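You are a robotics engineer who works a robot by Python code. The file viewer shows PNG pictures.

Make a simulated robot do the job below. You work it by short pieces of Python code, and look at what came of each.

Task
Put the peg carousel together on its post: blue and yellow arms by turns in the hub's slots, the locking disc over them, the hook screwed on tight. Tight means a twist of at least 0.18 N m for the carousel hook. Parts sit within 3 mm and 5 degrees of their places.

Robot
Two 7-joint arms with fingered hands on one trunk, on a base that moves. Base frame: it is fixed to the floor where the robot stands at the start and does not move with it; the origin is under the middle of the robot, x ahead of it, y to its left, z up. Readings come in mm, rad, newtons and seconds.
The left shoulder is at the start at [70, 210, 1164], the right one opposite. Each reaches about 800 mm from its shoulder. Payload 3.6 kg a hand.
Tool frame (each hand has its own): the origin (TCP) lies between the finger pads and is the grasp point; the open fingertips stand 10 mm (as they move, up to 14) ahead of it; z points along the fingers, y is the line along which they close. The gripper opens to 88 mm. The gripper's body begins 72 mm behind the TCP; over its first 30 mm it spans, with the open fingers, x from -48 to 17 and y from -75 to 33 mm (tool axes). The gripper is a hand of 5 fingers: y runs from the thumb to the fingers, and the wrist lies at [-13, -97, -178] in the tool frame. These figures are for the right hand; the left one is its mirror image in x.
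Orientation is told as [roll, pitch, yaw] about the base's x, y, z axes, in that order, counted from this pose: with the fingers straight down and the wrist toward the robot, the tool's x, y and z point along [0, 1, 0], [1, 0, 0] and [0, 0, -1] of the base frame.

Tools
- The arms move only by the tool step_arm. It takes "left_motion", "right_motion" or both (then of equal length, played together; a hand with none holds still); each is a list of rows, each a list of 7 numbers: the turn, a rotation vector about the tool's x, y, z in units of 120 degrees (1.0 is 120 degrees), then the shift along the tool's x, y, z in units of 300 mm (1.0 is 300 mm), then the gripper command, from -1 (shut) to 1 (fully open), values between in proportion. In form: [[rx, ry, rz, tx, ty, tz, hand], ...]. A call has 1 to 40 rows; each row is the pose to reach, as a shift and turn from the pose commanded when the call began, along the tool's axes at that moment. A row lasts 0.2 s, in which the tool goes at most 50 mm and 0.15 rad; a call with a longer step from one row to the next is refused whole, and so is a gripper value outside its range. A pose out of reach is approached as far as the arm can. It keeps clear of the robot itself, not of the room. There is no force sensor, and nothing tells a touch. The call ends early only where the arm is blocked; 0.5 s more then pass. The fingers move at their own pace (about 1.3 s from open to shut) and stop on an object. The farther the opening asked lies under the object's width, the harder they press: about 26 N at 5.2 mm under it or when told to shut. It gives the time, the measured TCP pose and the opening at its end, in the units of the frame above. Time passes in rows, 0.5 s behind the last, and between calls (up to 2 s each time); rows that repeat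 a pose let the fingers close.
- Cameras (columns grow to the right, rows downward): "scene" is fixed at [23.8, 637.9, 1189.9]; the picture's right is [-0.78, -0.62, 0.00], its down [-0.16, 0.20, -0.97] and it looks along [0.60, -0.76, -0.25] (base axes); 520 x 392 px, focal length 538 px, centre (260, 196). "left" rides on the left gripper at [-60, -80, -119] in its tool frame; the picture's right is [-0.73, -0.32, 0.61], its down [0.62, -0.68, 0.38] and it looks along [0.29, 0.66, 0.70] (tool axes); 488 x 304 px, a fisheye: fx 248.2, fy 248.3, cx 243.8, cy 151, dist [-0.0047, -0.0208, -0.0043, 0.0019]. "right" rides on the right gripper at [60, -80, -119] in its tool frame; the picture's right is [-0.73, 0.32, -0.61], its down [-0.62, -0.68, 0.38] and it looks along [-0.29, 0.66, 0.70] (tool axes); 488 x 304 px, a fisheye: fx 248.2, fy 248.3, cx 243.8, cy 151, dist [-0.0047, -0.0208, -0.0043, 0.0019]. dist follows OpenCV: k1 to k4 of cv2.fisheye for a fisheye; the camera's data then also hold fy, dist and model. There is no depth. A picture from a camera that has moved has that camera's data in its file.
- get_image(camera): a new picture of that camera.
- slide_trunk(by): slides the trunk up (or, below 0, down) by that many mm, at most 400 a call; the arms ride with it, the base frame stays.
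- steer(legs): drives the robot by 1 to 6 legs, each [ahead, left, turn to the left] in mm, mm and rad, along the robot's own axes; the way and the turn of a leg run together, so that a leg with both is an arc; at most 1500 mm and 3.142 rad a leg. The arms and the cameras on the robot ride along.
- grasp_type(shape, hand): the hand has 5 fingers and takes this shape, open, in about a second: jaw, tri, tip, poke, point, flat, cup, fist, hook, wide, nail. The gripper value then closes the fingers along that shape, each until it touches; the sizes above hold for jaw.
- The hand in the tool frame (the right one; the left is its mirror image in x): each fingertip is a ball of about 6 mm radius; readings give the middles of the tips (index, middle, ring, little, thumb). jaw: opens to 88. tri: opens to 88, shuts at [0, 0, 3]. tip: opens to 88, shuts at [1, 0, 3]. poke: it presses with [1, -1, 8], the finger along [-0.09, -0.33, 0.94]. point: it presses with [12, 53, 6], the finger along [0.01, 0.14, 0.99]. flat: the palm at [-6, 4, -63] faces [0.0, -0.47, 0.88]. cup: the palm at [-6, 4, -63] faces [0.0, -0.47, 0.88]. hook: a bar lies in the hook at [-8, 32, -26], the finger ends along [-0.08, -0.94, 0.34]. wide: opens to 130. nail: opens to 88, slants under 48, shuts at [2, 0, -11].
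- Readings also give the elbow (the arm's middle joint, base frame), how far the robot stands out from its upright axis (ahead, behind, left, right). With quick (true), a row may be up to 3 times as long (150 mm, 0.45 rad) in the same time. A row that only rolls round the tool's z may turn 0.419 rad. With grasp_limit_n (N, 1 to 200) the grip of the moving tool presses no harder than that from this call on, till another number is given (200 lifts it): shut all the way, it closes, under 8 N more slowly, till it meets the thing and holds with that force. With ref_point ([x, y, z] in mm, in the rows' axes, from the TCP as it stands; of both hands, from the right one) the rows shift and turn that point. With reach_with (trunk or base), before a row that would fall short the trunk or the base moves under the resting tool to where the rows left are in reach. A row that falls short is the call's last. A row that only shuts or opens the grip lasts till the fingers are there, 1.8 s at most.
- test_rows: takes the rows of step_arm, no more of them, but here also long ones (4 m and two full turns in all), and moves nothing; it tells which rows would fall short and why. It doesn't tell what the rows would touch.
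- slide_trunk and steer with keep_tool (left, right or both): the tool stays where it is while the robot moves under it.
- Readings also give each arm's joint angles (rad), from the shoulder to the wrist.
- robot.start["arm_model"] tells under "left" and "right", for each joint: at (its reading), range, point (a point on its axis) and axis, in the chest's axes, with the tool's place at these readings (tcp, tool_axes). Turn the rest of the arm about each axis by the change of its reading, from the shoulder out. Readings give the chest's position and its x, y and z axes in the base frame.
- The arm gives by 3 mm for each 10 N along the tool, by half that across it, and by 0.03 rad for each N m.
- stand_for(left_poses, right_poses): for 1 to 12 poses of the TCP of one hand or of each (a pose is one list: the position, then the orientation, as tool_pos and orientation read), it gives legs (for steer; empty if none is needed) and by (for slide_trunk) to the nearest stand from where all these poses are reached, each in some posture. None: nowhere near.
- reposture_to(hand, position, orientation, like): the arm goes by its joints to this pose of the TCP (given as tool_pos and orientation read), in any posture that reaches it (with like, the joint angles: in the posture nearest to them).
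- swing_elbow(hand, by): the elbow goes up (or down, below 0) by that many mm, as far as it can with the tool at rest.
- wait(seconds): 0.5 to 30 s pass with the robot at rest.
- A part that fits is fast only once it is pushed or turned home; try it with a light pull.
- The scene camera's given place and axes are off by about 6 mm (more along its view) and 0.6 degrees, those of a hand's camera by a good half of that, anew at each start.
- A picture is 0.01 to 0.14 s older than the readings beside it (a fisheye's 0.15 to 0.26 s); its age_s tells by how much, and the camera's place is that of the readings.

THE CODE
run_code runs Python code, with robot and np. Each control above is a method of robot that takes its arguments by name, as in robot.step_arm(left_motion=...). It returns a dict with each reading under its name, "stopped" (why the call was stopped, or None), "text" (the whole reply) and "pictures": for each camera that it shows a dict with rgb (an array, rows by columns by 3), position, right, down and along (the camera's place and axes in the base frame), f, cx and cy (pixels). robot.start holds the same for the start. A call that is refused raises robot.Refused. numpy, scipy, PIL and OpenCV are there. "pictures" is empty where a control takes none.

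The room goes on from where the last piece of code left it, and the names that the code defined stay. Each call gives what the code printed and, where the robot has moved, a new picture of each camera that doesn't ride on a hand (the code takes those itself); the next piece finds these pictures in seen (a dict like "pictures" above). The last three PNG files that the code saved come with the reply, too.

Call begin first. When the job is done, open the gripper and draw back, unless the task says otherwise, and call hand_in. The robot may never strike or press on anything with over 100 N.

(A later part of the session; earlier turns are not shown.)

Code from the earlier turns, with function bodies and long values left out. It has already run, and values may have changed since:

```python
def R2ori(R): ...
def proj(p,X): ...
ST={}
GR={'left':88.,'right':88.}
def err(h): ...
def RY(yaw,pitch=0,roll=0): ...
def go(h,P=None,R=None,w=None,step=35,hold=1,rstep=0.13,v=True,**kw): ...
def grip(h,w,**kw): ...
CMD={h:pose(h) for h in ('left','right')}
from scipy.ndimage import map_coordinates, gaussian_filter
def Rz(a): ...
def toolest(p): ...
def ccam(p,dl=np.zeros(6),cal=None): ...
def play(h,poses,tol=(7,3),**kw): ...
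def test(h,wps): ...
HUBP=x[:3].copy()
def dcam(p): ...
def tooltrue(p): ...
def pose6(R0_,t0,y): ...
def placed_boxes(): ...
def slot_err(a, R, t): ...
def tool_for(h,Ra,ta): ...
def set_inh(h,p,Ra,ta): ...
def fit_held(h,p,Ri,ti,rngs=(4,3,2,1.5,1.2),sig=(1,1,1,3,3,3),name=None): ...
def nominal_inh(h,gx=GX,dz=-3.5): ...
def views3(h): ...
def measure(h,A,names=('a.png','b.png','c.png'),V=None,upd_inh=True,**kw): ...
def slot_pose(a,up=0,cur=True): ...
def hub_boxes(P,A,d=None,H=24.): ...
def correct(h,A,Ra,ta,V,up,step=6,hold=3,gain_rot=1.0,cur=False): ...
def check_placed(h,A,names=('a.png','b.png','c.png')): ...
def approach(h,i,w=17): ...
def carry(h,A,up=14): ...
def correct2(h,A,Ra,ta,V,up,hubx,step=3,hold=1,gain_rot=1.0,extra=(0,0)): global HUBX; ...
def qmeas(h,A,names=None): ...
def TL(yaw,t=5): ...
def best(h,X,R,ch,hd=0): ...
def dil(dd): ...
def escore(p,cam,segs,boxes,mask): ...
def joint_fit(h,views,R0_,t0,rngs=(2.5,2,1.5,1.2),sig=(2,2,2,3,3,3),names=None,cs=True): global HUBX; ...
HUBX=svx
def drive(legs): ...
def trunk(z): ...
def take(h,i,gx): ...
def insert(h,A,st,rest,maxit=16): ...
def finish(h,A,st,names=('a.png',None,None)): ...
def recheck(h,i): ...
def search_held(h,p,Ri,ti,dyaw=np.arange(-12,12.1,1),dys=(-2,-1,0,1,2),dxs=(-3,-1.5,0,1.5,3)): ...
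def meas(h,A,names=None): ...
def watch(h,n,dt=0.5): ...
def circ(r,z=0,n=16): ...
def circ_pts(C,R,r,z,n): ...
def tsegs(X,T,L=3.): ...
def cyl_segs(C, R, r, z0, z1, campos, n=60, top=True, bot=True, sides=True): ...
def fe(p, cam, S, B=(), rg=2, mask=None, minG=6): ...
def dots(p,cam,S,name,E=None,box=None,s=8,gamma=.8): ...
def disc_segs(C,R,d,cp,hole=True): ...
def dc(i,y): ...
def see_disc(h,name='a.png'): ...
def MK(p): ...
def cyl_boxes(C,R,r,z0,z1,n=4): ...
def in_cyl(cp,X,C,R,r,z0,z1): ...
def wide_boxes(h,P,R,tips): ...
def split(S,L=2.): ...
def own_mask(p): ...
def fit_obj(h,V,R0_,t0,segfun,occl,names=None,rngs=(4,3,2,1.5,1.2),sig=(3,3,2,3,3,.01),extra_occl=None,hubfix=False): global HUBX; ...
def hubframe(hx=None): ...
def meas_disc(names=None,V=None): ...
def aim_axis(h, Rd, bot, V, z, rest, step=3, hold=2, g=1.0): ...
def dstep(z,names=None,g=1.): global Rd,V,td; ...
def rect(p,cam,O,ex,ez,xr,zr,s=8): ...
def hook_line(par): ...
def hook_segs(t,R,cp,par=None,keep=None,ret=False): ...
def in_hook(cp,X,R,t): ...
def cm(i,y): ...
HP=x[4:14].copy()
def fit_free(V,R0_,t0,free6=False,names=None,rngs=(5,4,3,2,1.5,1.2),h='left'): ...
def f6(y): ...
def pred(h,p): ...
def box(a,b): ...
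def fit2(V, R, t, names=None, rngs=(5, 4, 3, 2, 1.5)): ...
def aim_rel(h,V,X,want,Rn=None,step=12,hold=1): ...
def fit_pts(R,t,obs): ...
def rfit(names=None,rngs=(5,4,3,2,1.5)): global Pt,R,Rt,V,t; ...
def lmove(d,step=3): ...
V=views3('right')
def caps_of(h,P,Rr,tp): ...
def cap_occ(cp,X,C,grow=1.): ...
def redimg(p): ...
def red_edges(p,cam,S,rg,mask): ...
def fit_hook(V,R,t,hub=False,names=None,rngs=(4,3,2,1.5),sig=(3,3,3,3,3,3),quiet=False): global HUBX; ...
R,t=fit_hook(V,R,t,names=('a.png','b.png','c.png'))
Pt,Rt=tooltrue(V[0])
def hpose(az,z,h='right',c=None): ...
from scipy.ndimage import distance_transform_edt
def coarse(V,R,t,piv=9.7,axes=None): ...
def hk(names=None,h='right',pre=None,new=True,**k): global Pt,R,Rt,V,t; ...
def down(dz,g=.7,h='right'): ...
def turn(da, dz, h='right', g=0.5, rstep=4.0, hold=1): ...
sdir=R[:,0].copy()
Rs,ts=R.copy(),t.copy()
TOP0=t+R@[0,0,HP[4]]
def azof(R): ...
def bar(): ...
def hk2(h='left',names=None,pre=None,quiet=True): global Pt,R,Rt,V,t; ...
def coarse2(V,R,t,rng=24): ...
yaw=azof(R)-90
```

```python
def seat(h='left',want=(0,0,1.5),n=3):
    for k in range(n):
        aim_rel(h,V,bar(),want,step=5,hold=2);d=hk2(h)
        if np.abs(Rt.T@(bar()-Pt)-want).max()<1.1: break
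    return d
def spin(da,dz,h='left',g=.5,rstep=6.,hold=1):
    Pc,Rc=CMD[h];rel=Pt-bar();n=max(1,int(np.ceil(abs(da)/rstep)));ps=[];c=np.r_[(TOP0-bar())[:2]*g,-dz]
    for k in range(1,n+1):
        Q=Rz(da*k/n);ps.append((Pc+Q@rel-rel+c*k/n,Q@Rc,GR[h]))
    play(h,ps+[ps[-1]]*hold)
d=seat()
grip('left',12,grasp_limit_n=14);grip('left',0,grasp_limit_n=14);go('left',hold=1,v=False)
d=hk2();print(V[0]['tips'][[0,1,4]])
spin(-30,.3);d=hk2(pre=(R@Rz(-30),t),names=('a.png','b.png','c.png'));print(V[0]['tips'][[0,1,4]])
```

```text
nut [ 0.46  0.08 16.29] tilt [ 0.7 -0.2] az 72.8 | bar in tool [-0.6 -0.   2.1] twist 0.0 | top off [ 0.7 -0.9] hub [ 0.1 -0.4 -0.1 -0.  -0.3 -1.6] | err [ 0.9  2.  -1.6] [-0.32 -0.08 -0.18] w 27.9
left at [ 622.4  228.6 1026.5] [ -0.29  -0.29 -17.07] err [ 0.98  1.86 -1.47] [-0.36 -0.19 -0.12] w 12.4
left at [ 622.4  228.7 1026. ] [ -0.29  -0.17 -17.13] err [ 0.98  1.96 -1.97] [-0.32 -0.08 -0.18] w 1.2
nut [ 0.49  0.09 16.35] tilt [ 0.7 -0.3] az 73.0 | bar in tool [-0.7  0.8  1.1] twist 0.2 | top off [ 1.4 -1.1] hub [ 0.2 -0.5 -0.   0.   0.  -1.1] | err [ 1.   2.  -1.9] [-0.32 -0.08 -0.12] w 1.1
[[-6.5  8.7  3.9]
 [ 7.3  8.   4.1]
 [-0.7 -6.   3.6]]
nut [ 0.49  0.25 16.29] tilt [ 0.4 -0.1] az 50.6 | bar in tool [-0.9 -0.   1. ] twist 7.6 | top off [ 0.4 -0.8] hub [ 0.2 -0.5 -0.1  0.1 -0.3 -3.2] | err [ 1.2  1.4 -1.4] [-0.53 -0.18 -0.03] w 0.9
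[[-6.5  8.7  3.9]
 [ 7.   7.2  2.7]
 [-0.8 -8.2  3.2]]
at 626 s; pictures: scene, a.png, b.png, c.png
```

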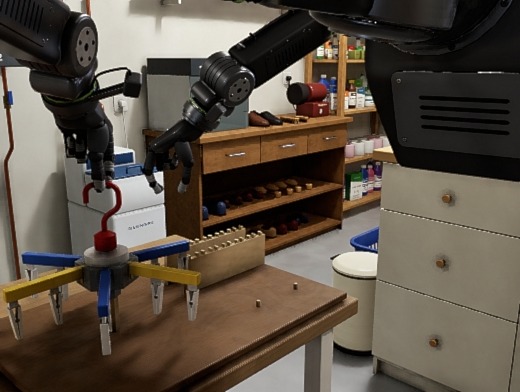

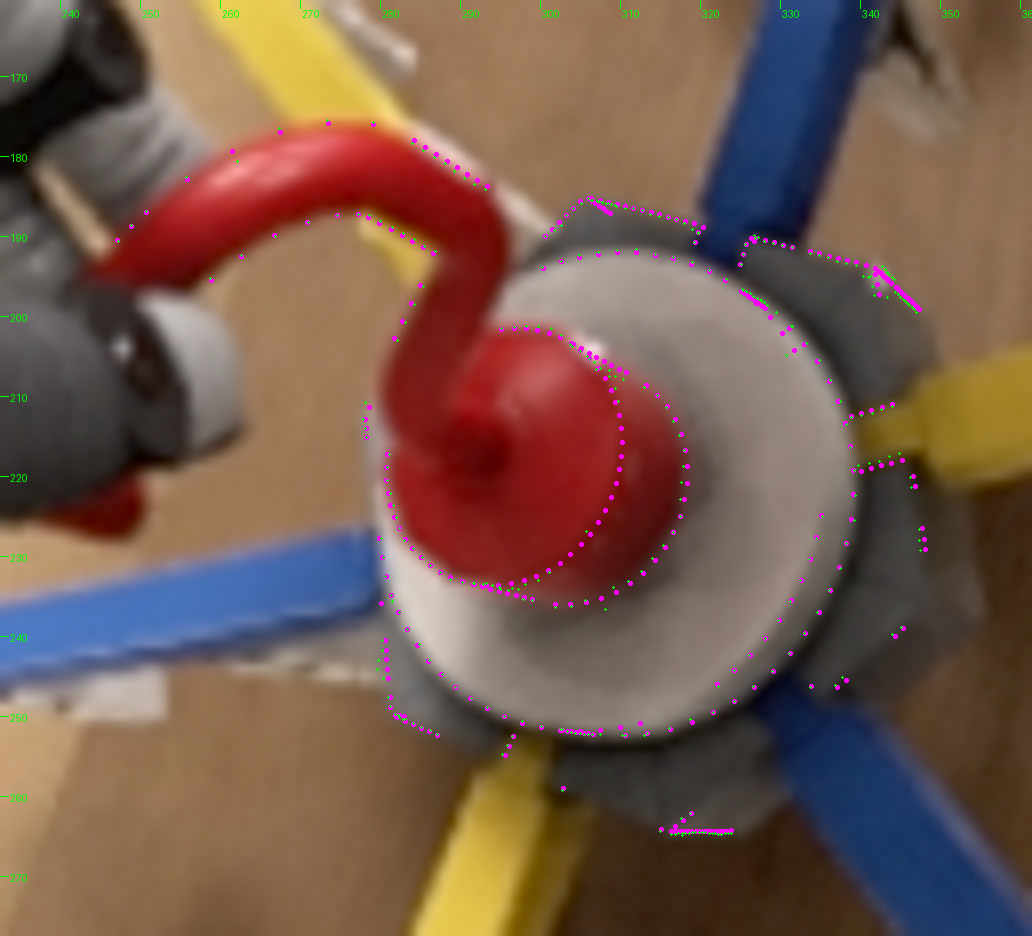

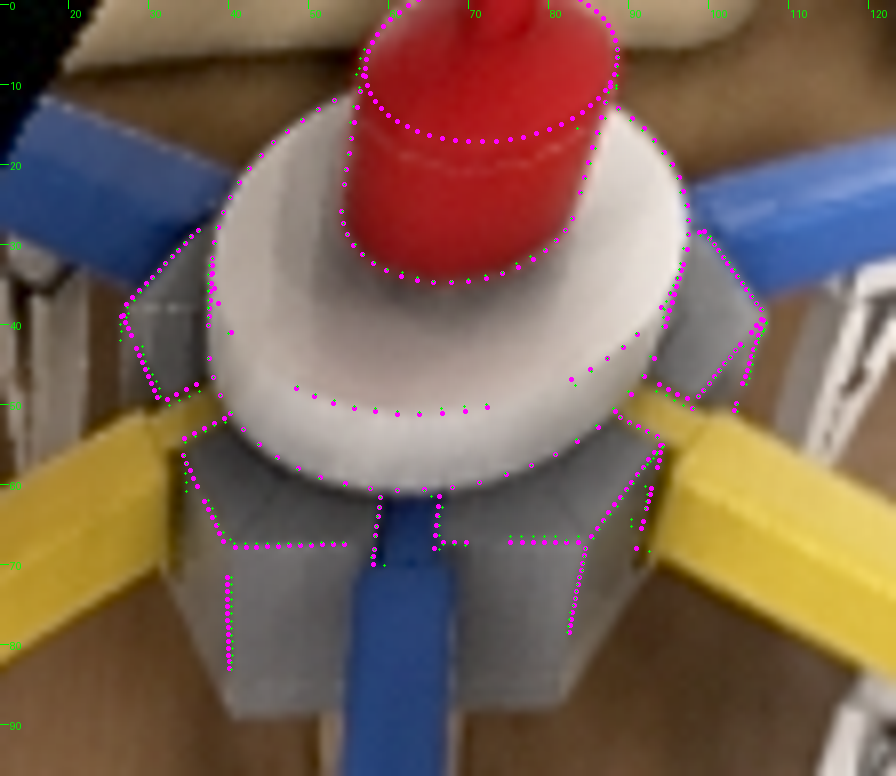

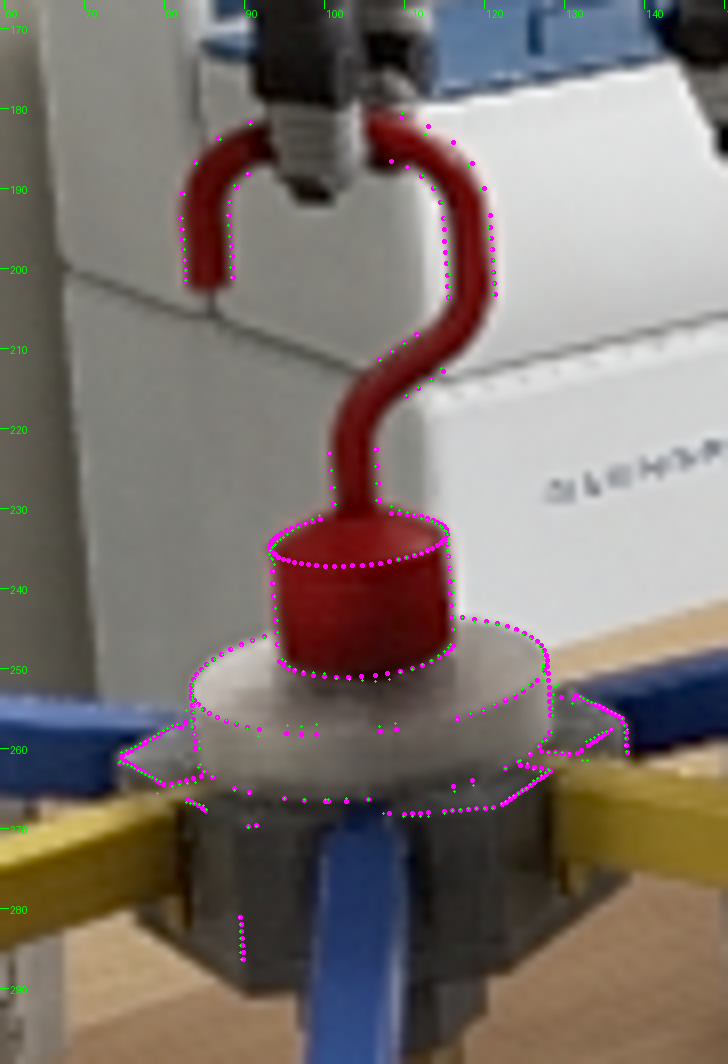

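```python
TL=[(72.9,16.33),(50.6,16.29)]
def cyaw(h='left'): return np.degrees(R2ori(CMD[h][1]))[2]
def logit(d):
    a=azof(R);a=TL[-1][0]+(a-TL[-1][0]+180)%360-180;TL.append((round(a,1),round(d[2],2)))
for k in range(3):
    spin(-27,.2);d=hk2(pre=(R@Rz(-27),t));logit(d)
print(TL,cyaw(),ST['left_joint angles'],ST["left joints allow a turn about the tool's z of"])
```

```text
nut [ 0.4   0.17 16.21] tilt [0.4 0.2] az 22.5 | bar in tool [-0.9 -0.1  1.1] twist 6.6 | top off [-0.4 -0.5] hub [ 0.1 -0.3 -0.1  0.1 -0.6 -2.8] | err [ 0.7  2.2 -0.3] [-0.35 -0.04 -0.13] w 0.9
nut [ 0.39  0.36 16.21] tilt [ 0.6 -0.1] az -4.9 | bar in tool [-0.7 -0.2  0.3] twist 6.0 | top off [-0.7 -0.3] hub [-0.1 -0.4 -0.  -0.1 -0.8 -2.9] | err [ 0.4  2.1 -0.6] [-0.56  0.11  0.11] w 1.0
nut [ 0.56  0.28 16.17] tilt [ 0.2 -0.3] az -34.4 | bar in tool [-1.1  0.6  0.1] twist 3.5 | top off [-1.  -0.3] hub [-0.1 -0.3  0.1 -0.3 -0.7 -3.3] | err [-0.6  1.5 -0.3] [-0.56 -0.07  0.01] w 0.9
[(72.9, 16.33), (50.6, 16.29), (np.float64(22.5), np.float64(16.21)), (np.float64(-4.9), np.float64(16.21)), (np.float64(-34.4), np.float64(16.17))] -127.95368693235197 [1.689, 0.648, -1.864, 1.375, 2.37, -1.382, -1.665] [0.349, -1.222]
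at 631 s; pictures: scene
```

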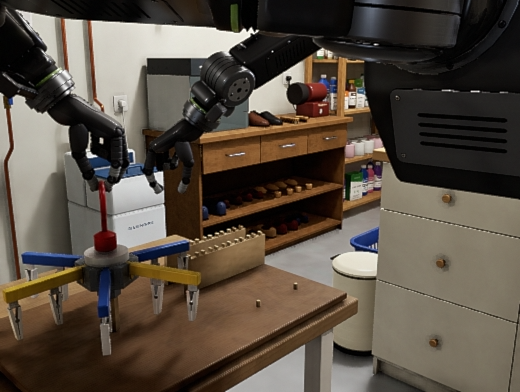

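```python
go('left',CMD['left'][0]+[0,0,2.5],step=1.3,hold=2,v=False);d=hk2(pre=(R,t+[0,0,1]));print(t[2]-HUBP[2],HUBX)
go('left',CMD['left'][0]+[0,0,1.5],step=1.3,hold=2,v=False);d=hk2(pre=(R,t+[0,0,1]),names=('a.png','b.png','c.png'));print(t[2]-HUBP[2],HUBX)
go('left',CMD['left'][0]+[0,0,-4],step=1.3,hold=2,v=False);d=hk2(pre=(R,t-[0,0,1]));print(t[2]-HUBP[2],HUBX)
```

```text
nut [ 0.6   0.26 16.2 ] tilt [ 0.1 -0.4] az -35.6 | bar in tool [-0.6  0.8  1.6] twist 2.3 | top off [-0.5 -0.5] hub [ 0.  -0.3  0.1 -0.2 -0.5 -3.2] | err [ 1.   2.5 -3.1] [-0.48 -0.06  0.13] w 0.8
16.25477369773762 [ 0.04 -0.27  0.06 -0.23 -0.47 -3.22]
nut [ 0.63  0.25 16.26] tilt [-0.  -0.2] az -35.3 | bar in tool [-0.6  0.5  1.6] twist 2.6 | top off [ 0.7 -0.1] hub [ 0.8 -0.7  1.9 -0.5 -0.2 -2.7] | err [ 0.1  4.  -1.7] [-0.48 -0.06  0.13] w 1.1
18.152769393971766 [ 0.85 -0.67  1.9  -0.47 -0.16 -2.7 ]
nut [ 0.52  0.23 16.09] tilt [ 0.3 -0.4] az -35.2 | bar in tool [-0.6  0.6  1.1] twist 2.6 | top off [ 0.3 -0.2] hub [ 0.1 -0.2  0.6 -0.4 -0.2 -2.9] | err [ 1.5  1.5 -0.5] [-0.45 -0.01  0.13] w 1.2
16.66552683417808 [ 0.11 -0.21  0.57 -0.37 -0.18 -2.92]
at 634 s; pictures: scene, a.png, b.png, c.png
```

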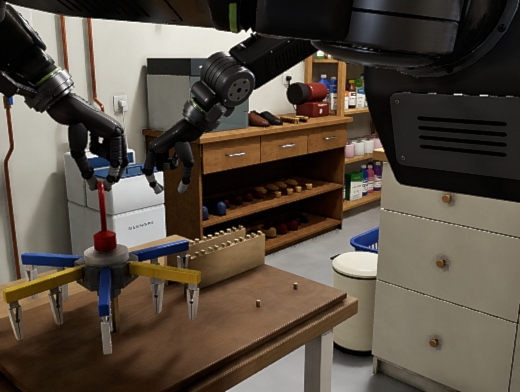

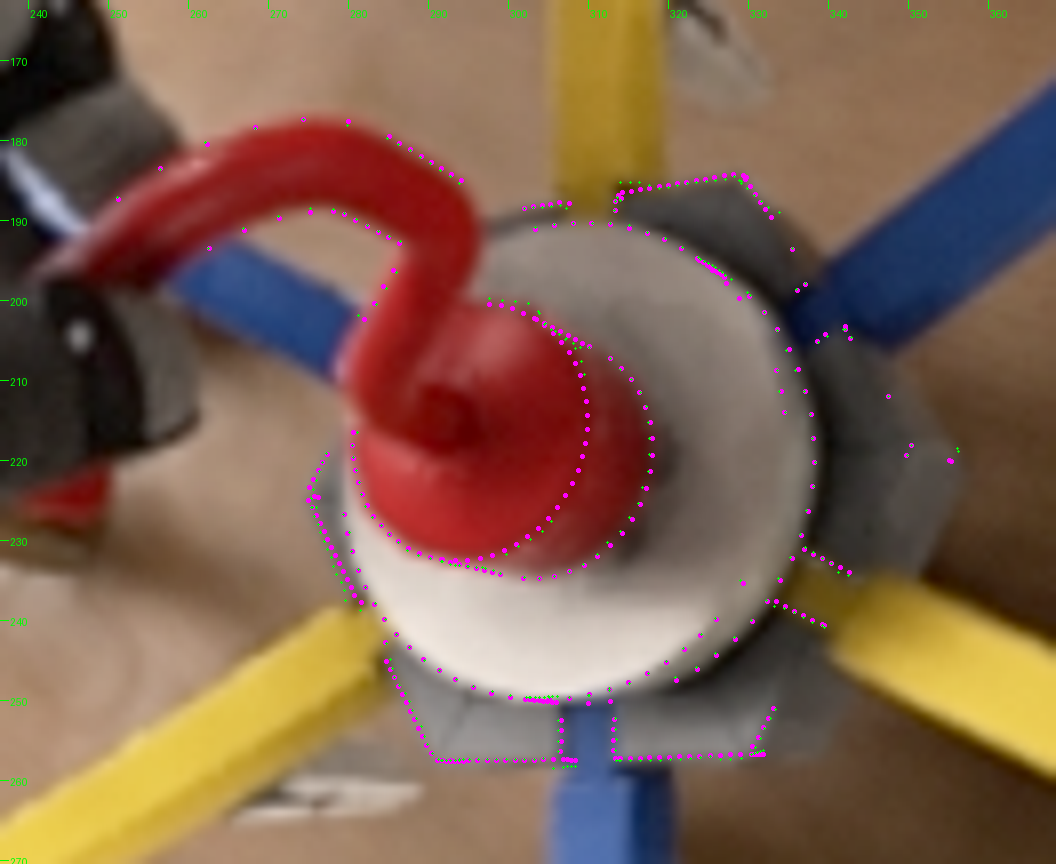

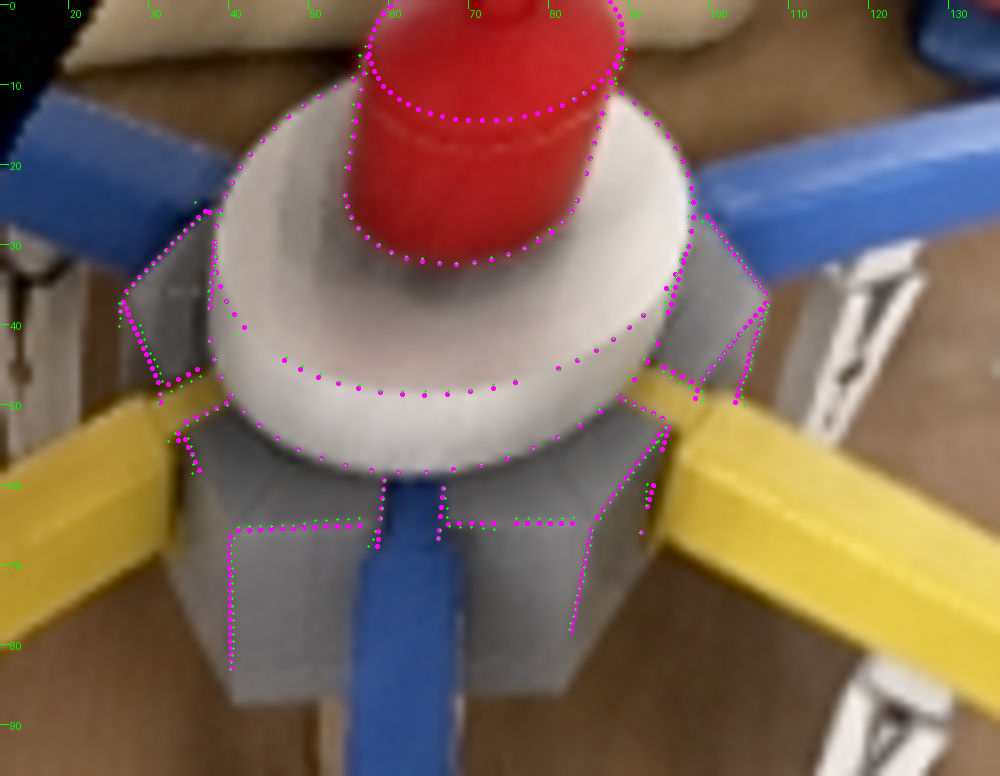

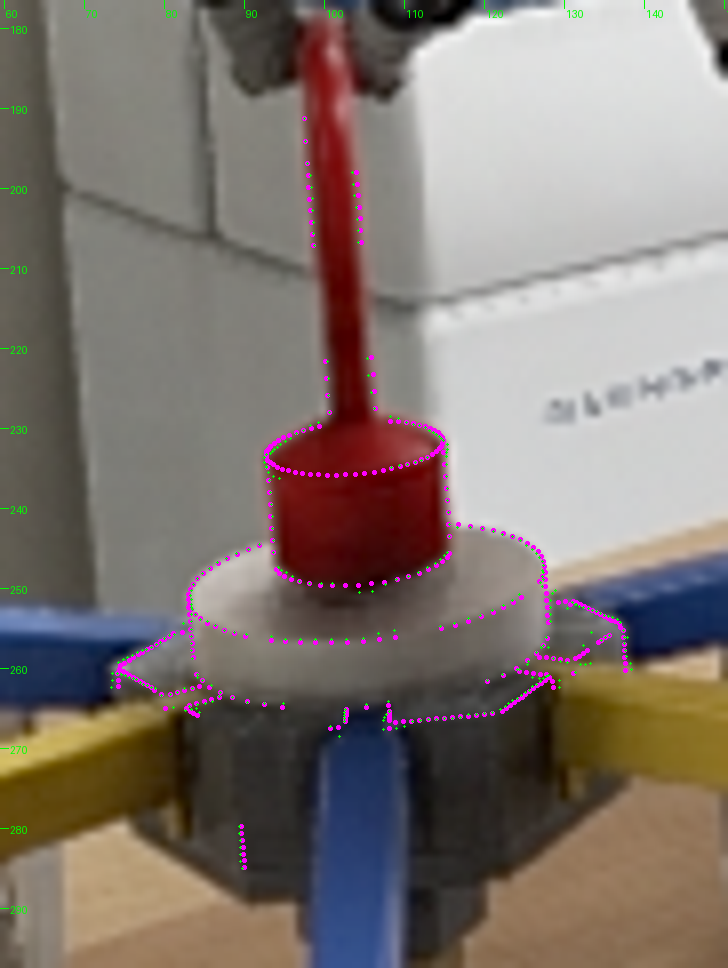

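```python
def release(h='left'):
    grip(h,26,v=False) if False else go(h,w=26,hold=1,v=False)
    go(h,CMD[h][0]+[0,0,24],step=12,hold=0,v=False)
def swing(y1,h='left'):
    y0=cyaw(h);P=np.r_[TOP0[:2],CMD[h][0][2]];n=max(1,int(np.ceil(abs(y1-y0)/8.3)))
    play(h,[(CMD[h][0]+(P-CMD[h][0])*k/n,RY(y0+(y1-y0)*k/n),GR[h]) for k in range(1,n+1)])
def regrip(h='left',lo=-125,F=14):
    release(h);y1=(azof(R)+90-lo)%180+lo
    if y1<-100: y1+=180
    swing(y1,h);go(h,bar()+[0,0,5],step=10,hold=1,v=False)
    d=hk2(h);d=seat(h)
    go(h,w=12,hold=0,v=False,grasp_limit_n=F);go(h,w=0,hold=2,v=False,grasp_limit_n=F);return d
def twist(): return (azof(R)-np.degrees(R2ori(Rt))[2])%180-90
def stroke(yend=-135,chunk=36,h='left',pitch=1.0,lim=16):
    d=hk2(h);logit(d)
    while cyaw(h)>yend+2:
        da=-min(chunk,cyaw(h)-yend);spin(da,-da/360*pitch+max(0,HUBX[2]-.1),h);d=hk2(h,pre=(R@Rz(da),t));logit(d)
        if twist()>lim: print('RESISTS');return False
    return True
spin(-7,1.0);d=hk2(pre=(R@Rz(-7),t));logit(d)
d=regrip();print(cyaw(),ST['left_elbow'],ST['left_joint angles'])
ok=stroke();print([tuple(map(float,q)) for q in TL])
```

```text
nut [ 0.54  0.13 16.05] tilt [0.3 0.1] az -40.1 | bar in tool [-0.7 -0.   0.8] twist 4.7 | top off [0.  0.4] hub [-0.1 -0.1  0.2 -0.3 -0.3 -3.3] | err [ 0.2  1.2 -0.3] [-0.28 -0.28  0.19] w 1.2
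nut [ 0.46  0.13 15.91] tilt [ 0.5 -0.3] az -40.2 | bar in tool [-1.6 -3.3  2.8] twist -0.1 | top off [ 0.2 -0.2] hub [-0.2 -0.1  0.1 -0.3 -0.2 -2.8] | err [ 0.   2.2 -1.7] [-0.33 -0.39 -0.03] w 26.3
nut [ 0.47  0.14 15.88] tilt [ 0.7 -0.3] az -40.1 | bar in tool [0.1 0.6 1.7] twist 0.1 | top off [ 0.3 -0.2] hub [-0.2 -0.1  0.1 -0.3 -0.3 -2.8] | err [ 0.6  1.4 -1.9] [-0.29 -0.43 -0.08] w 26.3
49.873296505545646 [445.0, 369.2, 1389.1] [2.178, 0.3, -2.393, 1.958, 1.433, -1.272, 2.41]
nut [ 0.48  0.15 15.96] tilt [ 0.8 -0.4] az -39.6 | bar in tool [-0.3 -0.4  1.3] twist 0.7 | top off [-0.1 -0.9] hub [-0.3 -0.5  0.1 -0.2 -0.6 -2. ] | err [ 0.7  1.5 -1.7] [-0.33 -0.39 -0.03] w 3.7
nut [ 0.43  0.05 15.9 ] tilt [ 0.8 -0.3] az -67.9 | bar in tool [-0.5 -0.1  3.1] twist 8.4 | top off [ 0.2 -0.8] hub [-0.1 -0.4  0.  -0.2 -0.5 -3.2] | err [ 0.1  1.6 -0.4] [-0.31  0.04 -0.18] w 3.5
nut [ 0.4   0.09 15.73] tilt [ 0.8 -0.3] az -105.2 | bar in tool [-0.  -0.2  3.5] twist 7.2 | top off [ 1. -1.] hub [ 0.2 -0.3  0.  -0.  -0.2 -3.2] | err [ 1.5  0.3 -0.6] [-0.14 -0.19 -0.22] w 3.1
nut [ 0.43  0.14 15.67] tilt [ 0.5 -0.2] az -141.5 | bar in tool [ 0.3 -0.1  3.6] twist 6.8 | top off [ 0.3 -0.9] hub [ 0.2 -0.4 -0.1  0.1 -0.4 -3.1] | err [ 0.3  1.4 -1.2] [-0.41 -0.32 -0.03] w 3.1
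nut [ 0.41  0.2  15.66] tilt [0.3 0. ] az -178.0 | bar in tool [-0.1 -0.5  3.1] twist 6.2 | top off [-0.5 -0.2] hub [ 0.1 -0.3 -0.1 -0.1 -0.5 -3.2] | err [-0.6  0.9 -1. ] [-0.41 -0.09 -0.07] w 3.1
nut [ 0.42  0.09 15.55] tilt [ 0.6 -0.2] az 145.7 | bar in tool [-0.  -0.4  3.6] twist 5.8 | top off [ 0.2 -0.6] hub [ 0.3 -0.5 -0.1 -0.2 -0.5 -3.3] | err [ 1.6  0.5 -0.7] [-0.46 -0.28 -0.05] w 3.1
nut [ 0.51  0.07 15.47] tilt [ 0.1 -0. ] az 140.8 | bar in tool [ 0.4 -0.4  3.9] twist 6.1 | top off [-0.1 -0.2] hub [ 0.3 -0.5 -0.1 -0.3 -0.4 -3.1] | err [ 0.7  0.  -0.9] [-0.36  0.04 -0.22] w 3.7
[(72.9, 16.33), (50.6, 16.29), (22.5, 16.21), (-4.9, 16.21), (-34.4, 16.17), (-40.1, 16.05), (-39.6, 15.96), (-67.9, 15.9), (-105.2, 15.73), (-141.5, 15.67), (-178.0, 15.66), (-214.3, 15.55), (-219.2, 15.47)]
at 658 s; pictures: scene
```

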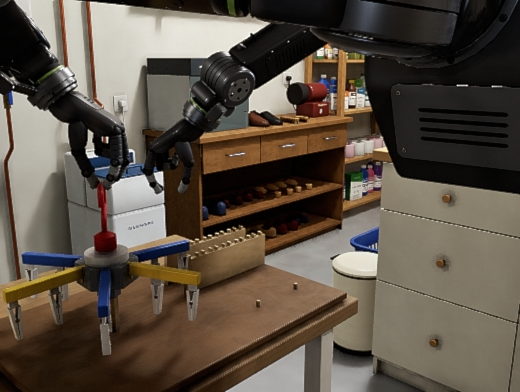

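```python
import io,contextlib
def strokes(n):
    for k in range(n):
        f=io.StringIO()
        try:
            with contextlib.redirect_stdout(f):
                regrip();ok=stroke(chunk=37.2)
        finally:
            L=f.getvalue().strip().split('\n');print('\n'.join(L[-6:] if not ('NOTE' in f.getvalue() or 'SHORT' in f.getvalue()) else L));print()
        if not ok: break
    print([tuple(map(float,q)) for q in TL[-14:]]);return ok
ok=strokes(3)
```

```text
nut [ 0.49  0.09 15.39] tilt [ 0.8 -0.6] az 141.1 | bar in tool [-1.2 -0.8  0. ] twist 0.3 | top off [ 0.2 -1.4] hub [ 0.  -0.6  0.  -0.2 -0.6 -2.7] | err [ 2.1  0.  -2.4] [-0.38 -0.28 -0.03] w 2.8
nut [ 0.41  0.17 15.12] tilt [ 0.9 -0.3] az 103.5 | bar in tool [-1.  -0.   1.6] twist 0.1 | top off [ 0.1 -0.3] hub [ 0.  -0.4 -0.  -0.4 -0.7 -2.9] | err [ 0.2  1.9 -3.1] [-0.34 -0.32 -0.24] w 1.9
nut [ 0.42  0.17 14.96] tilt [ 0.7 -0.2] az 68.0 | bar in tool [-0.6  0.1  1.9] twist 1.5 | top off [-0.6 -0.4] hub [-0.2 -0.3 -0.  -0.2 -0.8 -2.7] | err [-0.3  1.5 -3.2] [-0.13 -0.01  0.06] w 1.6
nut [ 0.33  0.29 14.89] tilt [0.7 0.1] az 31.9 | bar in tool [-0.  -0.2  2.5] twist 2.7 | top off [0.2 0.2] hub [-0.  -0.2  0.  -0.1 -0.4 -2.7] | err [ 0.7  1.  -1.5] [-0.56 -0.05 -0.1 ] w 2.2
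nut [ 0.45  0.29 14.82] tilt [0.4 0. ] az -5.7 | bar in tool [-0.8 -0.7  1.5] twist 2.4 | top off [-0.5  1.3] hub [-0.2  0.2  0.1 -0.6 -0.5 -2.5] | err [-0.5  1.  -0.5] [-0.36 -0.12 -0.14] w 2.2
nut [ 0.53  0.07 14.77] tilt [ 0.2 -0.1] az -42.4 | bar in tool [-0.6 -0.8  2.3] twist 2.3 | top off [-0.9  0.1] hub [-0.2 -0.2  0.1 -0.4 -0.6 -3.2] | err [ 0.4  0.8 -0.9] [-0.49 -0.33  0.36] w 2.4

nut [ 0.53  0.12 14.63] tilt [ 0.5 -0.3] az -42.2 | bar in tool [ 0.8 -0.1  1.6] twist 0.4 | top off [ 0.3 -0.1] hub [-0.1 -0.3  0.  -0.5 -0.3 -2.5] | err [-0.6  2.3  0.7] [-0.31 -0.34 -0.14] w 2.4
nut [ 0.38  0.04 14.58] tilt [ 0.9 -0.5] az -72.3 | bar in tool [0.9 0.1 2. ] twist 7.2 | top off [ 0.4 -1. ] hub [-0.1 -0.3  0.1 -0.2 -0.4 -3.1] | err [-0.2  0.5  0.7] [-0.38 -0.13 -0.01] w 3.4
nut [ 0.42  0.16 14.42] tilt [ 0.9 -0.4] az -111.3 | bar in tool [1.5 0.2 2.7] twist 5.6 | top off [ 1.3 -0.3] hub [ 0.1 -0.1  0.1 -0.3 -0.1 -3.1] | err [0.3 0.2 0.9] [-0.26  0.13 -0.05] w 2.7
nut [ 0.38  0.13 14.36] tilt [0.4 0. ] az -150.7 | bar in tool [2.  0.1 2.6] twist 3.2 | top off [0.1 0.1] hub [ 0.  -0.   0.  -0.1 -0.3 -2.9] | err [-0.6  1.4  1.4] [-0.23 -0.31  0.02] w 2.6
nut [ 0.53  0.13 14.19] tilt [ 0.5 -0.1] az 171.4 | bar in tool [2.1 0.2 2.6] twist 2.7 | top off [0.4 0.5] hub [ 0.   0.   0.1 -0.4 -0.3 -2.7] | err [-0.4 -0.1  2.3] [-0.64 -0.28 -0.14] w 2.6
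nut [ 0.49  0.14 14.11] tilt [ 0.1 -0.1] az 133.0 | bar in tool [ 1.2 -0.2  2.8] twist -2.0 | top off [-0.3  0.7] hub [ 0.  -0.1  0.  -0.6 -0.3 -2.9] | err [0.3 0.5 1.8] [-0.32  0.16  0.07] w 2.4

nut [ 0.48  0.12 14.03] tilt [ 0.6 -0.8] az 133.7 | bar in tool [-1.3 -1.8  0.2] twist 0.8 | top off [-0.2 -1.9] hub [ 0.1 -0.7 -0.1 -0.1 -0.7 -2.2] | err [ 0.2  0.7 -1.6] [-0.17 -0.32 -0.06] w 2.6
nut [ 0.35  0.19 13.85] tilt [ 1.  -0.3] az 96.9 | bar in tool [-1.  -1.   1.5] twist 0.9 | top off [ 0.6 -0.7] hub [ 0.3 -0.6 -0.1 -0.3 -0.6 -3.2] | err [-0.2  0.5 -0.7] [-0.28 -0.03  0.19] w 2.7
nut [ 0.4   0.23 13.81] tilt [ 0.6 -0.4] az 68.6 | bar in tool [-0.9 -0.5  1.2] twist 9.9 | top off [ 0.7 -0.8] hub [ 0.3 -0.5 -0.1 -0.3 -0.3 -3.3] | err [-0.8  0.8 -1.6] [-0.58 -0.18  0.03] w 2.7
nut [ 0.37  0.18 13.68] tilt [0.3 0.2] az 29.4 | bar in tool [-0.4 -0.9  1.8] twist 7.8 | top off [0.5 0.2] hub [ 0.3 -0.2 -0.1 -0.1 -0.1 -2.8] | err [-0.6  1.2 -2.6] [-0.62  0.    0.1 ] w 2.8
nut [ 0.49  0.23 13.61] tilt [ 0.4 -0.3] az -14.7 | bar in tool [-0.1 -0.8  2.1] twist 0.8 | top off [ 0.8 -0.4] hub [ 0.4 -0.4 -0.  -0.3 -0.2 -3.5] | err [ 2.2  1.1 -1.2] [-0.55  0.15  0.23] w 3.2
nut [ 0.55  0.11 13.41] tilt [0.3 0.1] az -44.9 | bar in tool [ 0.1 -1.2  2.5] twist 0.1 | top off [ 0.5 -0. ] hub [ 0.3 -0.5 -0.1 -0.2 -0.2 -3. ] | err [0.3 0.6 0.1] [-0.24 -0.    0.13] w 3.2

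[(-365.7, 14.82), (-402.4, 14.77), (-402.2, 14.63), (-432.3, 14.58), (-471.3, 14.42), (-510.7, 14.36), (-548.6, 14.19), (-587.0, 14.11), (-586.3, 14.03), (-623.1, 13.85), (-651.4, 13.81), (-690.6, 13.68), (-734.7, 13.61), (-764.9, 13.41)]
at 728 s; pictures: scene
```

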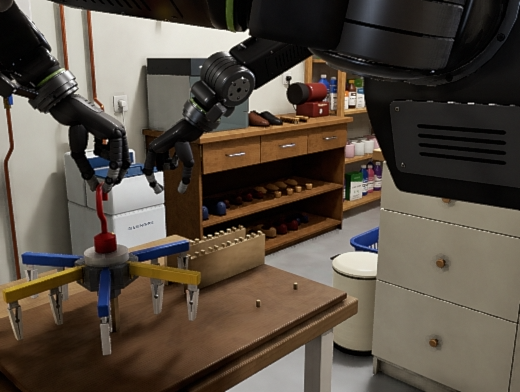

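```python
ok=strokes(2)
d=hk2(names=('a.png','b.png','c.png'))
```

```text
nut [ 0.46  0.15 13.29] tilt [ 0.5 -0.3] az -44.8 | bar in tool [ 0.8 -0.5  0.6] twist 0.3 | top off [ 0.1 -0.3] hub [-0.  -0.4 -0.  -0.4 -0.3 -2.6] | err [ 0.2  1.3 -1.1] [-0.36 -0.2  -0.14] w 4.7
nut [ 0.37  0.13 13.24] tilt [ 0.8 -0.4] az -75.5 | bar in tool [ 0.5 -0.3  1.3] twist 6.6 | top off [ 0.  -0.5] hub [-0.  -0.4  0.  -0.4 -0.6 -3. ] | err [ 0.7  2.7 -1.2] [-0.2 -0.2  0.1] w 4.4
nut [ 0.44  0.11 13.18] tilt [ 0.4 -0.2] az -114.2 | bar in tool [1.  0.  1.8] twist 4.9 | top off [ 0.3 -0. ] hub [-0.  -0.1 -0.  -0.3 -0.2 -3. ] | err [ 0.5  1.4 -0.1] [-0.58 -0.33  0.23] w 4.4
nut [ 0.4   0.09 13.08] tilt [ 0.5 -0.1] az -151.8 | bar in tool [ 1.2 -0.1  1.7] twist 4.8 | top off [0.2 0.3] hub [ 0.  -0.   0.  -0.4 -0.3 -2.8] | err [ 1.   1.6 -1.2] [-0.68 -0.17  0.02] w 4.4
nut [ 0.39  0.14 12.97] tilt [ 0.7 -0.2] az 170.8 | bar in tool [ 1.1 -0.4  1.7] twist 4.5 | top off [-0.2 -0.4] hub [-0.2 -0.2  0.  -0.1 -0.6 -3.2] | err [ 0.8  0.8 -1.2] [-0.5   0.12 -0.08] w 4.1
nut [ 0.47  0.08 12.87] tilt [ 0.2 -0.1] az 140.5 | bar in tool [ 0.6 -0.3  2.1] twist 5.3 | top off [-0.3 -0.3] hub [-0.  -0.2  0.  -0.2 -0.3 -3. ] | err [ 1.2  0.4 -1.1] [-0.57 -0.08  0.3 ] w 4.2

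nut [ 0.47  0.07 12.77] tilt [ 0.6 -0.4] az 141.2 | bar in tool [ 0.5 -0.1  1.9] twist 1.1 | top off [ 0.6 -0.4] hub [ 0.2 -0.3 -0.  -0.4 -0.3 -3. ] | err [0.2 1.  0.7] [-0.46 -0.29 -0.45] w 7.7
nut [ 0.34  0.1  12.63] tilt [ 0.8 -0.4] az 111.4 | bar in tool [0.1 0.5 2.6] twist 7.9 | top off [-0.1 -0.5] hub [-0.1 -0.4 -0.1 -0.4 -0.6 -3.3] | err [-0.5  1.7  0.2] [-0.22 -0.05  0.25] w 8.2
nut [ 0.41  0.   12.56] tilt [ 0.5 -0.3] az 72.0 | bar in tool [0.8 0.2 2.4] twist 6.0 | top off [0.2 0.2] hub [ 0.  -0.1 -0.  -0.6 -0.4 -2.7] | err [0.  0.7 0.3] [-0.17 -0.24  0.03] w 8.3
nut [ 0.33  0.13 12.43] tilt [ 0.6 -0.1] az 33.0 | bar in tool [ 1.6 -0.1  3.2] twist 4.3 | top off [-0.5  0.5] hub [-0.2  0.  -0.  -0.4 -0.6 -2.4] | err [-1.7  0.2  1.5] [-0.32 -0.24 -0.07] w 5.6
nut [ 0.4   0.29 12.35] tilt [ 0.4 -0.1] az -1.5 | bar in tool [ 0.6 -0.6  2.7] twist 6.7 | top off [-0.5  1.2] hub [-0.3  0.2  0.1 -0.6 -0.4 -2.5] | err [-0.1 -0.2  0.3] [-0.45 -0.34  0.12] w 7.1
nut [ 0.55  0.13 12.26] tilt [ 0.4 -0.3] az -38.2 | bar in tool [ 0.7 -0.6  3.7] twist 6.8 | top off [0.  0.4] hub [-0.2  0.1  0.1 -0.6 -0.3 -2.6] | err [0.3 0.3 0.2] [-0.28 -0.12  0.01] w 7.6

[(-734.7, 13.61), (-764.9, 13.41), (-764.8, 13.29), (-795.5, 13.24), (-834.2, 13.18), (-871.8, 13.08), (-909.2, 12.97), (-939.5, 12.87), (-938.8, 12.77), (-968.6, 12.63), (-1008.0, 12.56), (-1047.0, 12.43), (-1081.5, 12.35), (-1118.2, 12.26)]
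nut [ 0.55  0.11 12.27] tilt [ 0.4 -0.3] az -38.2 | bar in tool [ 0.7 -0.6  3.7] twist 6.8 | top off [0.1 0.3] hub [-0.1  0.   0.1 -0.6 -0.3 -2.6] | err [0.3 0.3 0.2] [-0.28 -0.12  0.01] w 7.6
at 774 s; pictures: scene, a.png, b.png, c.png
```

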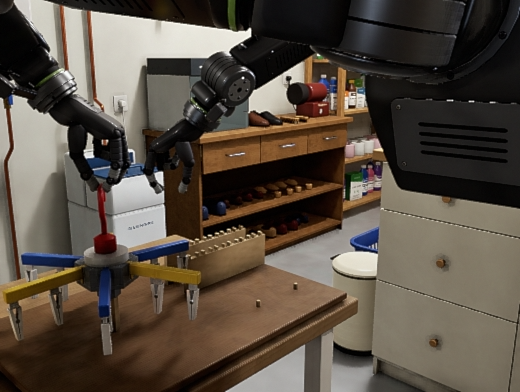

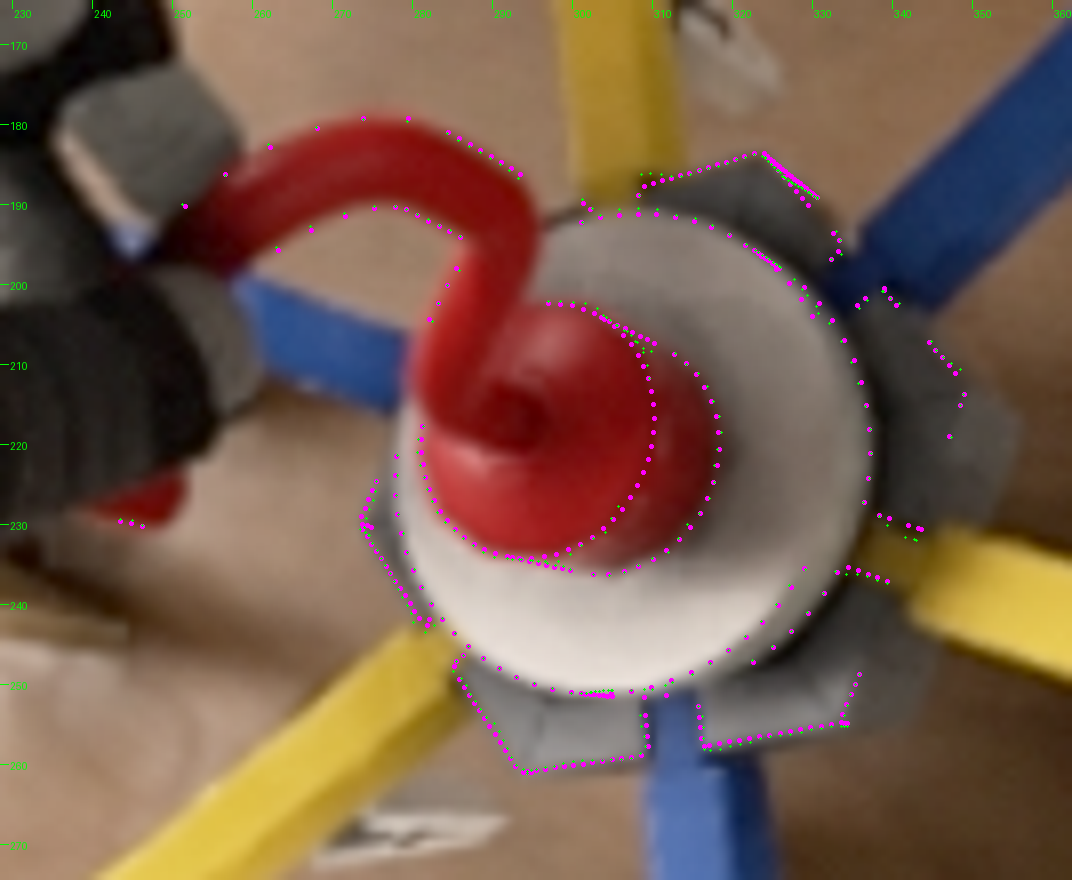

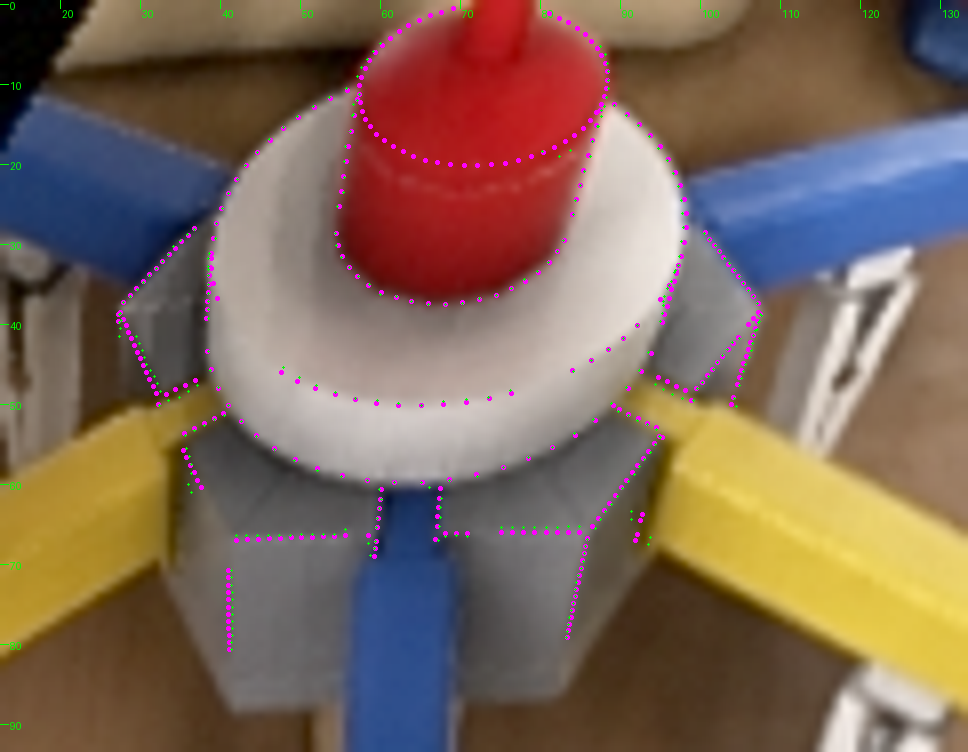

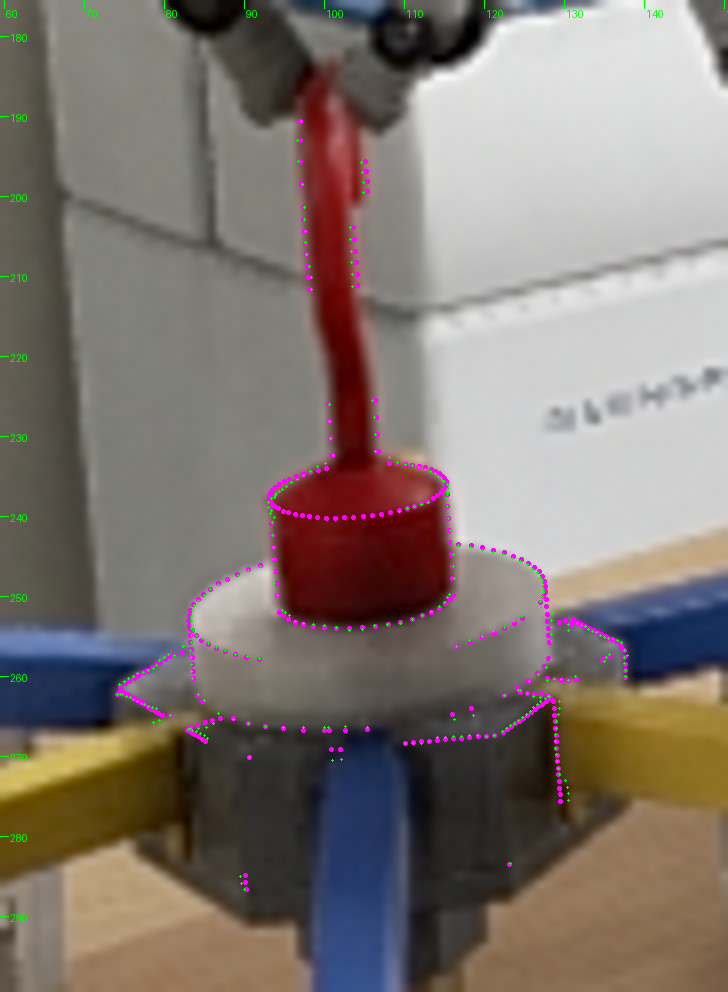

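```python
d=regrip();ok=stroke(chunk=15.5,lim=17);print(ok,cyaw(),V[0]['tips'][[0,1,4]])
```

```text
nut [ 0.46  0.05 12.19] tilt [ 0.6 -0.6] az -38.1 | bar in tool [-2.7 -3.2  3.9] twist 0.3 | top off [ 0.3 -0.5] hub [-0.1 -0.1  0.1 -0.5 -0.3 -2.6] | err [-1.5  1.6 -2.6] [-0.4  -0.05 -0.14] w 27.3
nut [ 0.41  0.1  12.2 ] tilt [ 0.7 -0.5] az -38.0 | bar in tool [1.4 0.9 0.5] twist 0.4 | top off [ 0.4 -0.5] hub [-0.1 -0.2  0.1 -0.4 -0.3 -2.5] | err [ 0.4  0.8 -1.6] [-0.4  -0.05 -0.14] w 27.3
nut [ 0.41  0.13 12.2 ] tilt [ 0.8 -0.6] az -37.9 | bar in tool [-0.3 -1.2  2.7] twist 0.5 | top off [ 0.3 -0.5] hub [-0.2 -0.1  0.1 -0.4 -0.3 -2.6] | err [ 0.8  2.6 -0.1] [-0.4  -0.05 -0.14] w 27.3
nut [ 0.4   0.12 12.17] tilt [ 0.9 -0.7] az -38.1 | bar in tool [-0.8 -0.5  1.7] twist 0.4 | top off [ 0.4 -0.5] hub [-0.1 -0.1  0.1 -0.5 -0.4 -2.6] | err [ 0.1  2.5 -0.8] [-0.4  -0.05 -0.14] w 27.3
nut [ 0.42  0.11 12.2 ] tilt [ 0.7 -0.6] az -37.8 | bar in tool [-0.8 -0.1  1.5] twist 0.6 | top off [ 0.3 -0.4] hub [-0.2 -0.1  0.1 -0.5 -0.3 -2.6] | err [ 0.   2.5 -0.7] [-0.4  -0.05 -0.14] w 3.1
nut [ 0.48  0.12 12.12] tilt [ 0.5 -0.6] az -47.3 | bar in tool [-0.6 -0.5  1. ] twist 6.0 | top off [ 0.2 -0.2] hub [-0.2 -0.2  0.1 -0.6 -0.2 -3.6] | err [-0.1  2.4 -0.8] [-0.34 -0.11  0.29] w 3.9
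nut [ 0.38  0.03 12.11] tilt [ 0.5 -0.2] az -64.1 | bar in tool [-0.1  0.2  2.2] twist 5.1 | top off [0.6 0. ] hub [ 0.  -0.1  0.1 -0.4 -0.1 -3.3] | err [1.6 2.2 0.3] [-0.44 -0.29  0.09] w 4.7
nut [ 0.43  0.08 12.06] tilt [ 0.7 -0.4] az -79.4 | bar in tool [-0.2  0.2  1.8] twist 5.1 | top off [ 0.6 -0.2] hub [-0.  -0.1  0.1 -0.4 -0.3 -3.5] | err [ 0.6  1.6 -1. ] [ 0.02 -0.23  0.23] w 4.8
nut [ 0.43  0.04 11.97] tilt [ 0.5 -0.4] az -96.9 | bar in tool [0.2 0.3 1.9] twist 3.2 | top off [ 0.2 -0.5] hub [ 0.  -0.3  0.  -0.3 -0.4 -3.4] | err [ 0.5  1.  -1. ] [-0.33 -0.52  0.09] w 4.4
nut [ 0.44 -0.01 11.94] tilt [ 0.6 -0.4] az -112.3 | bar in tool [0.5 0.4 2.6] twist 3.4 | top off [ 0.6 -0.6] hub [ 0.1 -0.2 -0.  -0.3 -0.3 -3.3] | err [ 0.6  0.9 -0.5] [-0.2  -0.03  0.01] w 4.4
nut [ 0.37  0.12 11.9 ] tilt [ 0.5 -0.3] az -128.0 | bar in tool [0.5 0.4 2.4] twist 3.3 | top off [ 0.2 -0.5] hub [ 0.1 -0.3 -0.  -0.3 -0.4 -3.3] | err [ 0.8  0.6 -0.7] [-0.64 -0.12 -0.08] w 4.4
nut [ 0.37  0.11 11.84] tilt [0.5 0.1] az -143.3 | bar in tool [0.6 0.4 2.7] twist 3.5 | top off [0.5 0.7] hub [ 0.1  0.1 -0.1 -0.3 -0.2 -2.6] | err [ 1.1  1.2 -0.2] [-0.35 -0.09  0.01] w 3.6
nut [ 0.38  0.05 11.82] tilt [ 0.8 -0.3] az -160.6 | bar in tool [0.6 0.5 2.9] twist 1.6 | top off [-0.3  0.3] hub [-0.3  0.  -0.  -0.6 -0.7 -2.4] | err [0.2 2.3 0.3] [-0.36  0.   -0.08] w 3.0
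nut [ 0.37  0.19 11.82] tilt [ 0.3 -0.2] az -176.0 | bar in tool [0.1 0.1 2.5] twist 1.6 | top off [-0.8  0.5] hub [-0.3 -0.   0.1 -0.5 -0.5 -2.5] | err [0.4 2.  0.3] [-0.52 -0.02  0.07] w 3.0
nut [ 0.35  0.19 11.81] tilt [ 0.8 -0.3] az 169.0 | bar in tool [0.5 0.2 2.5] twist 2.3 | top off [-0.3 -0. ] hub [-0.2 -0.1  0.1 -0.4 -0.7 -3.3] | err [ 0.7  2.6 -0.3] [-0.71 -0.25 -0.13] w 3.1
nut [ 0.41  0.22 11.78] tilt [ 0.5 -0.4] az 154.7 | bar in tool [0.1 0.2 2.4] twist 3.6 | top off [-1.   0.7] hub [-0.2 -0.   0.  -0.8 -0.9 -3.1] | err [-0.5  2.4  0.6] [-0.47 -0.14 -0.21] w 3.1
nut [ 0.44  0.1  11.76] tilt [ 0.4 -0.3] az 141.0 | bar in tool [-0.   0.3  2.9] twist 5.3 | top off [-0.4 -0.1] hub [-0.2 -0.1  0.  -0.4 -0.5 -3.1] | err [-0.8  3.  -0.1] [-0.37  0.2  -0.07] w 3.2
True -134.23173149925202 [[-6.8  8.6  3. ]
 [ 7.1  7.   3.9]
 [ 1.3 -6.9  2.2]]
at 804 s; pictures: scene
```

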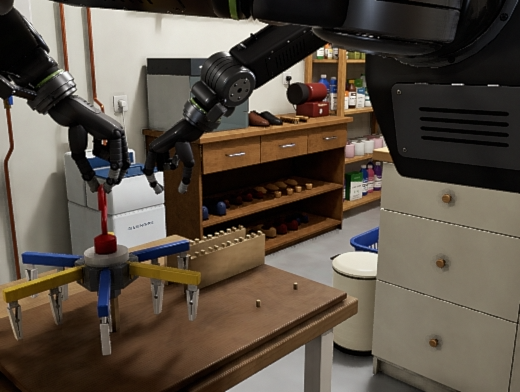

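```python
f=io.StringIO()
with contextlib.redirect_stdout(f): d=regrip()
print(f.getvalue().strip().split('\n')[-1])
ok=stroke(chunk=15.5,lim=17);print(ok,cyaw(),V[0]['tips'][[0,1,4]])
```

```text
nut [ 0.45  0.08 11.66] tilt [ 0.7 -0.4] az 140.4 | bar in tool [ 0.1 -0.8  0.9] twist -0.5 | top off [ 0.5 -0.5] hub [ 0.  -0.3 -0.  -0.4 -0.4 -3.1] | err [1.6 1.4 0.9] [-0.36 -0.44 -0.1 ] w 24.5
nut [ 0.49  0.12 11.67] tilt [ 0.6 -0.4] az 141.6 | bar in tool [ 0.8 -0.4  1.7] twist 0.7 | top off [0.6 0.6] hub [ 0.3 -0.1 -0.1 -0.9 -0.4 -2.2] | err [1.5 1.5 1.4] [-0.32 -0.48 -0.1 ] w 3.8
nut [ 0.49  0.1  11.59] tilt [ 0.5 -0.8] az 133.7 | bar in tool [-0.5 -1.1  1.8] twist 8.2 | top off [ 0.6 -0.6] hub [ 0.2 -0.4 -0.1 -0.7 -0.2 -3.5] | err [1.  1.3 0.6] [-0.31 -0.15 -0.02] w 3.5
nut [ 0.29  0.01 11.64] tilt [ 0.7 -0.5] az 117.9 | bar in tool [-0.2 -0.5  2.1] twist 7.5 | top off [ 0.4 -0.6] hub [ 0.3 -0.5 -0.2 -0.5 -0.5 -3.9] | err [0.8 0.8 0.3] [-0.27 -0.1   0.3 ] w 3.5
nut [ 0.39  0.07 11.53] tilt [ 0.8 -0.3] az 103.5 | bar in tool [-0.1 -0.5  2.4] twist 8.9 | top off [ 0.7 -0.3] hub [ 0.4 -0.5 -0.3 -0.5 -0.5 -3.9] | err [1.  0.8 0.4] [-0.45 -0.15  0.16] w 3.5
nut [ 0.35  0.16 11.55] tilt [ 0.7 -0.4] az 94.5 | bar in tool [ 0.1 -0.4  2.6] twist 15.4 | top off [ 0.9 -0.2] hub [ 0.5 -0.3 -0.2 -0.5 -0.3 -3.3] | err [1.6 0.8 0.6] [-0.4  -0.27  0.24] w 3.7
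nut [ 0.38  0.05 11.63] tilt [ 0.6 -0.1] az 82.6 | bar in tool [ 0.2 -0.4  3.4] twist 19.1 | top off [ 0.5 -0. ] hub [ 0.2 -0.3 -0.2 -0.4 -0.3 -3.5] | err [0.9 1.3 2. ] [-0.28 -0.44  0.05] w 2.8
RESISTS
False -26.516850930110706 [[-6.9  9.3  3.8]
 [ 6.7  5.7  1.6]
 [-1.1 -6.8  2.4]]
at 824 s; pictures: scene
```

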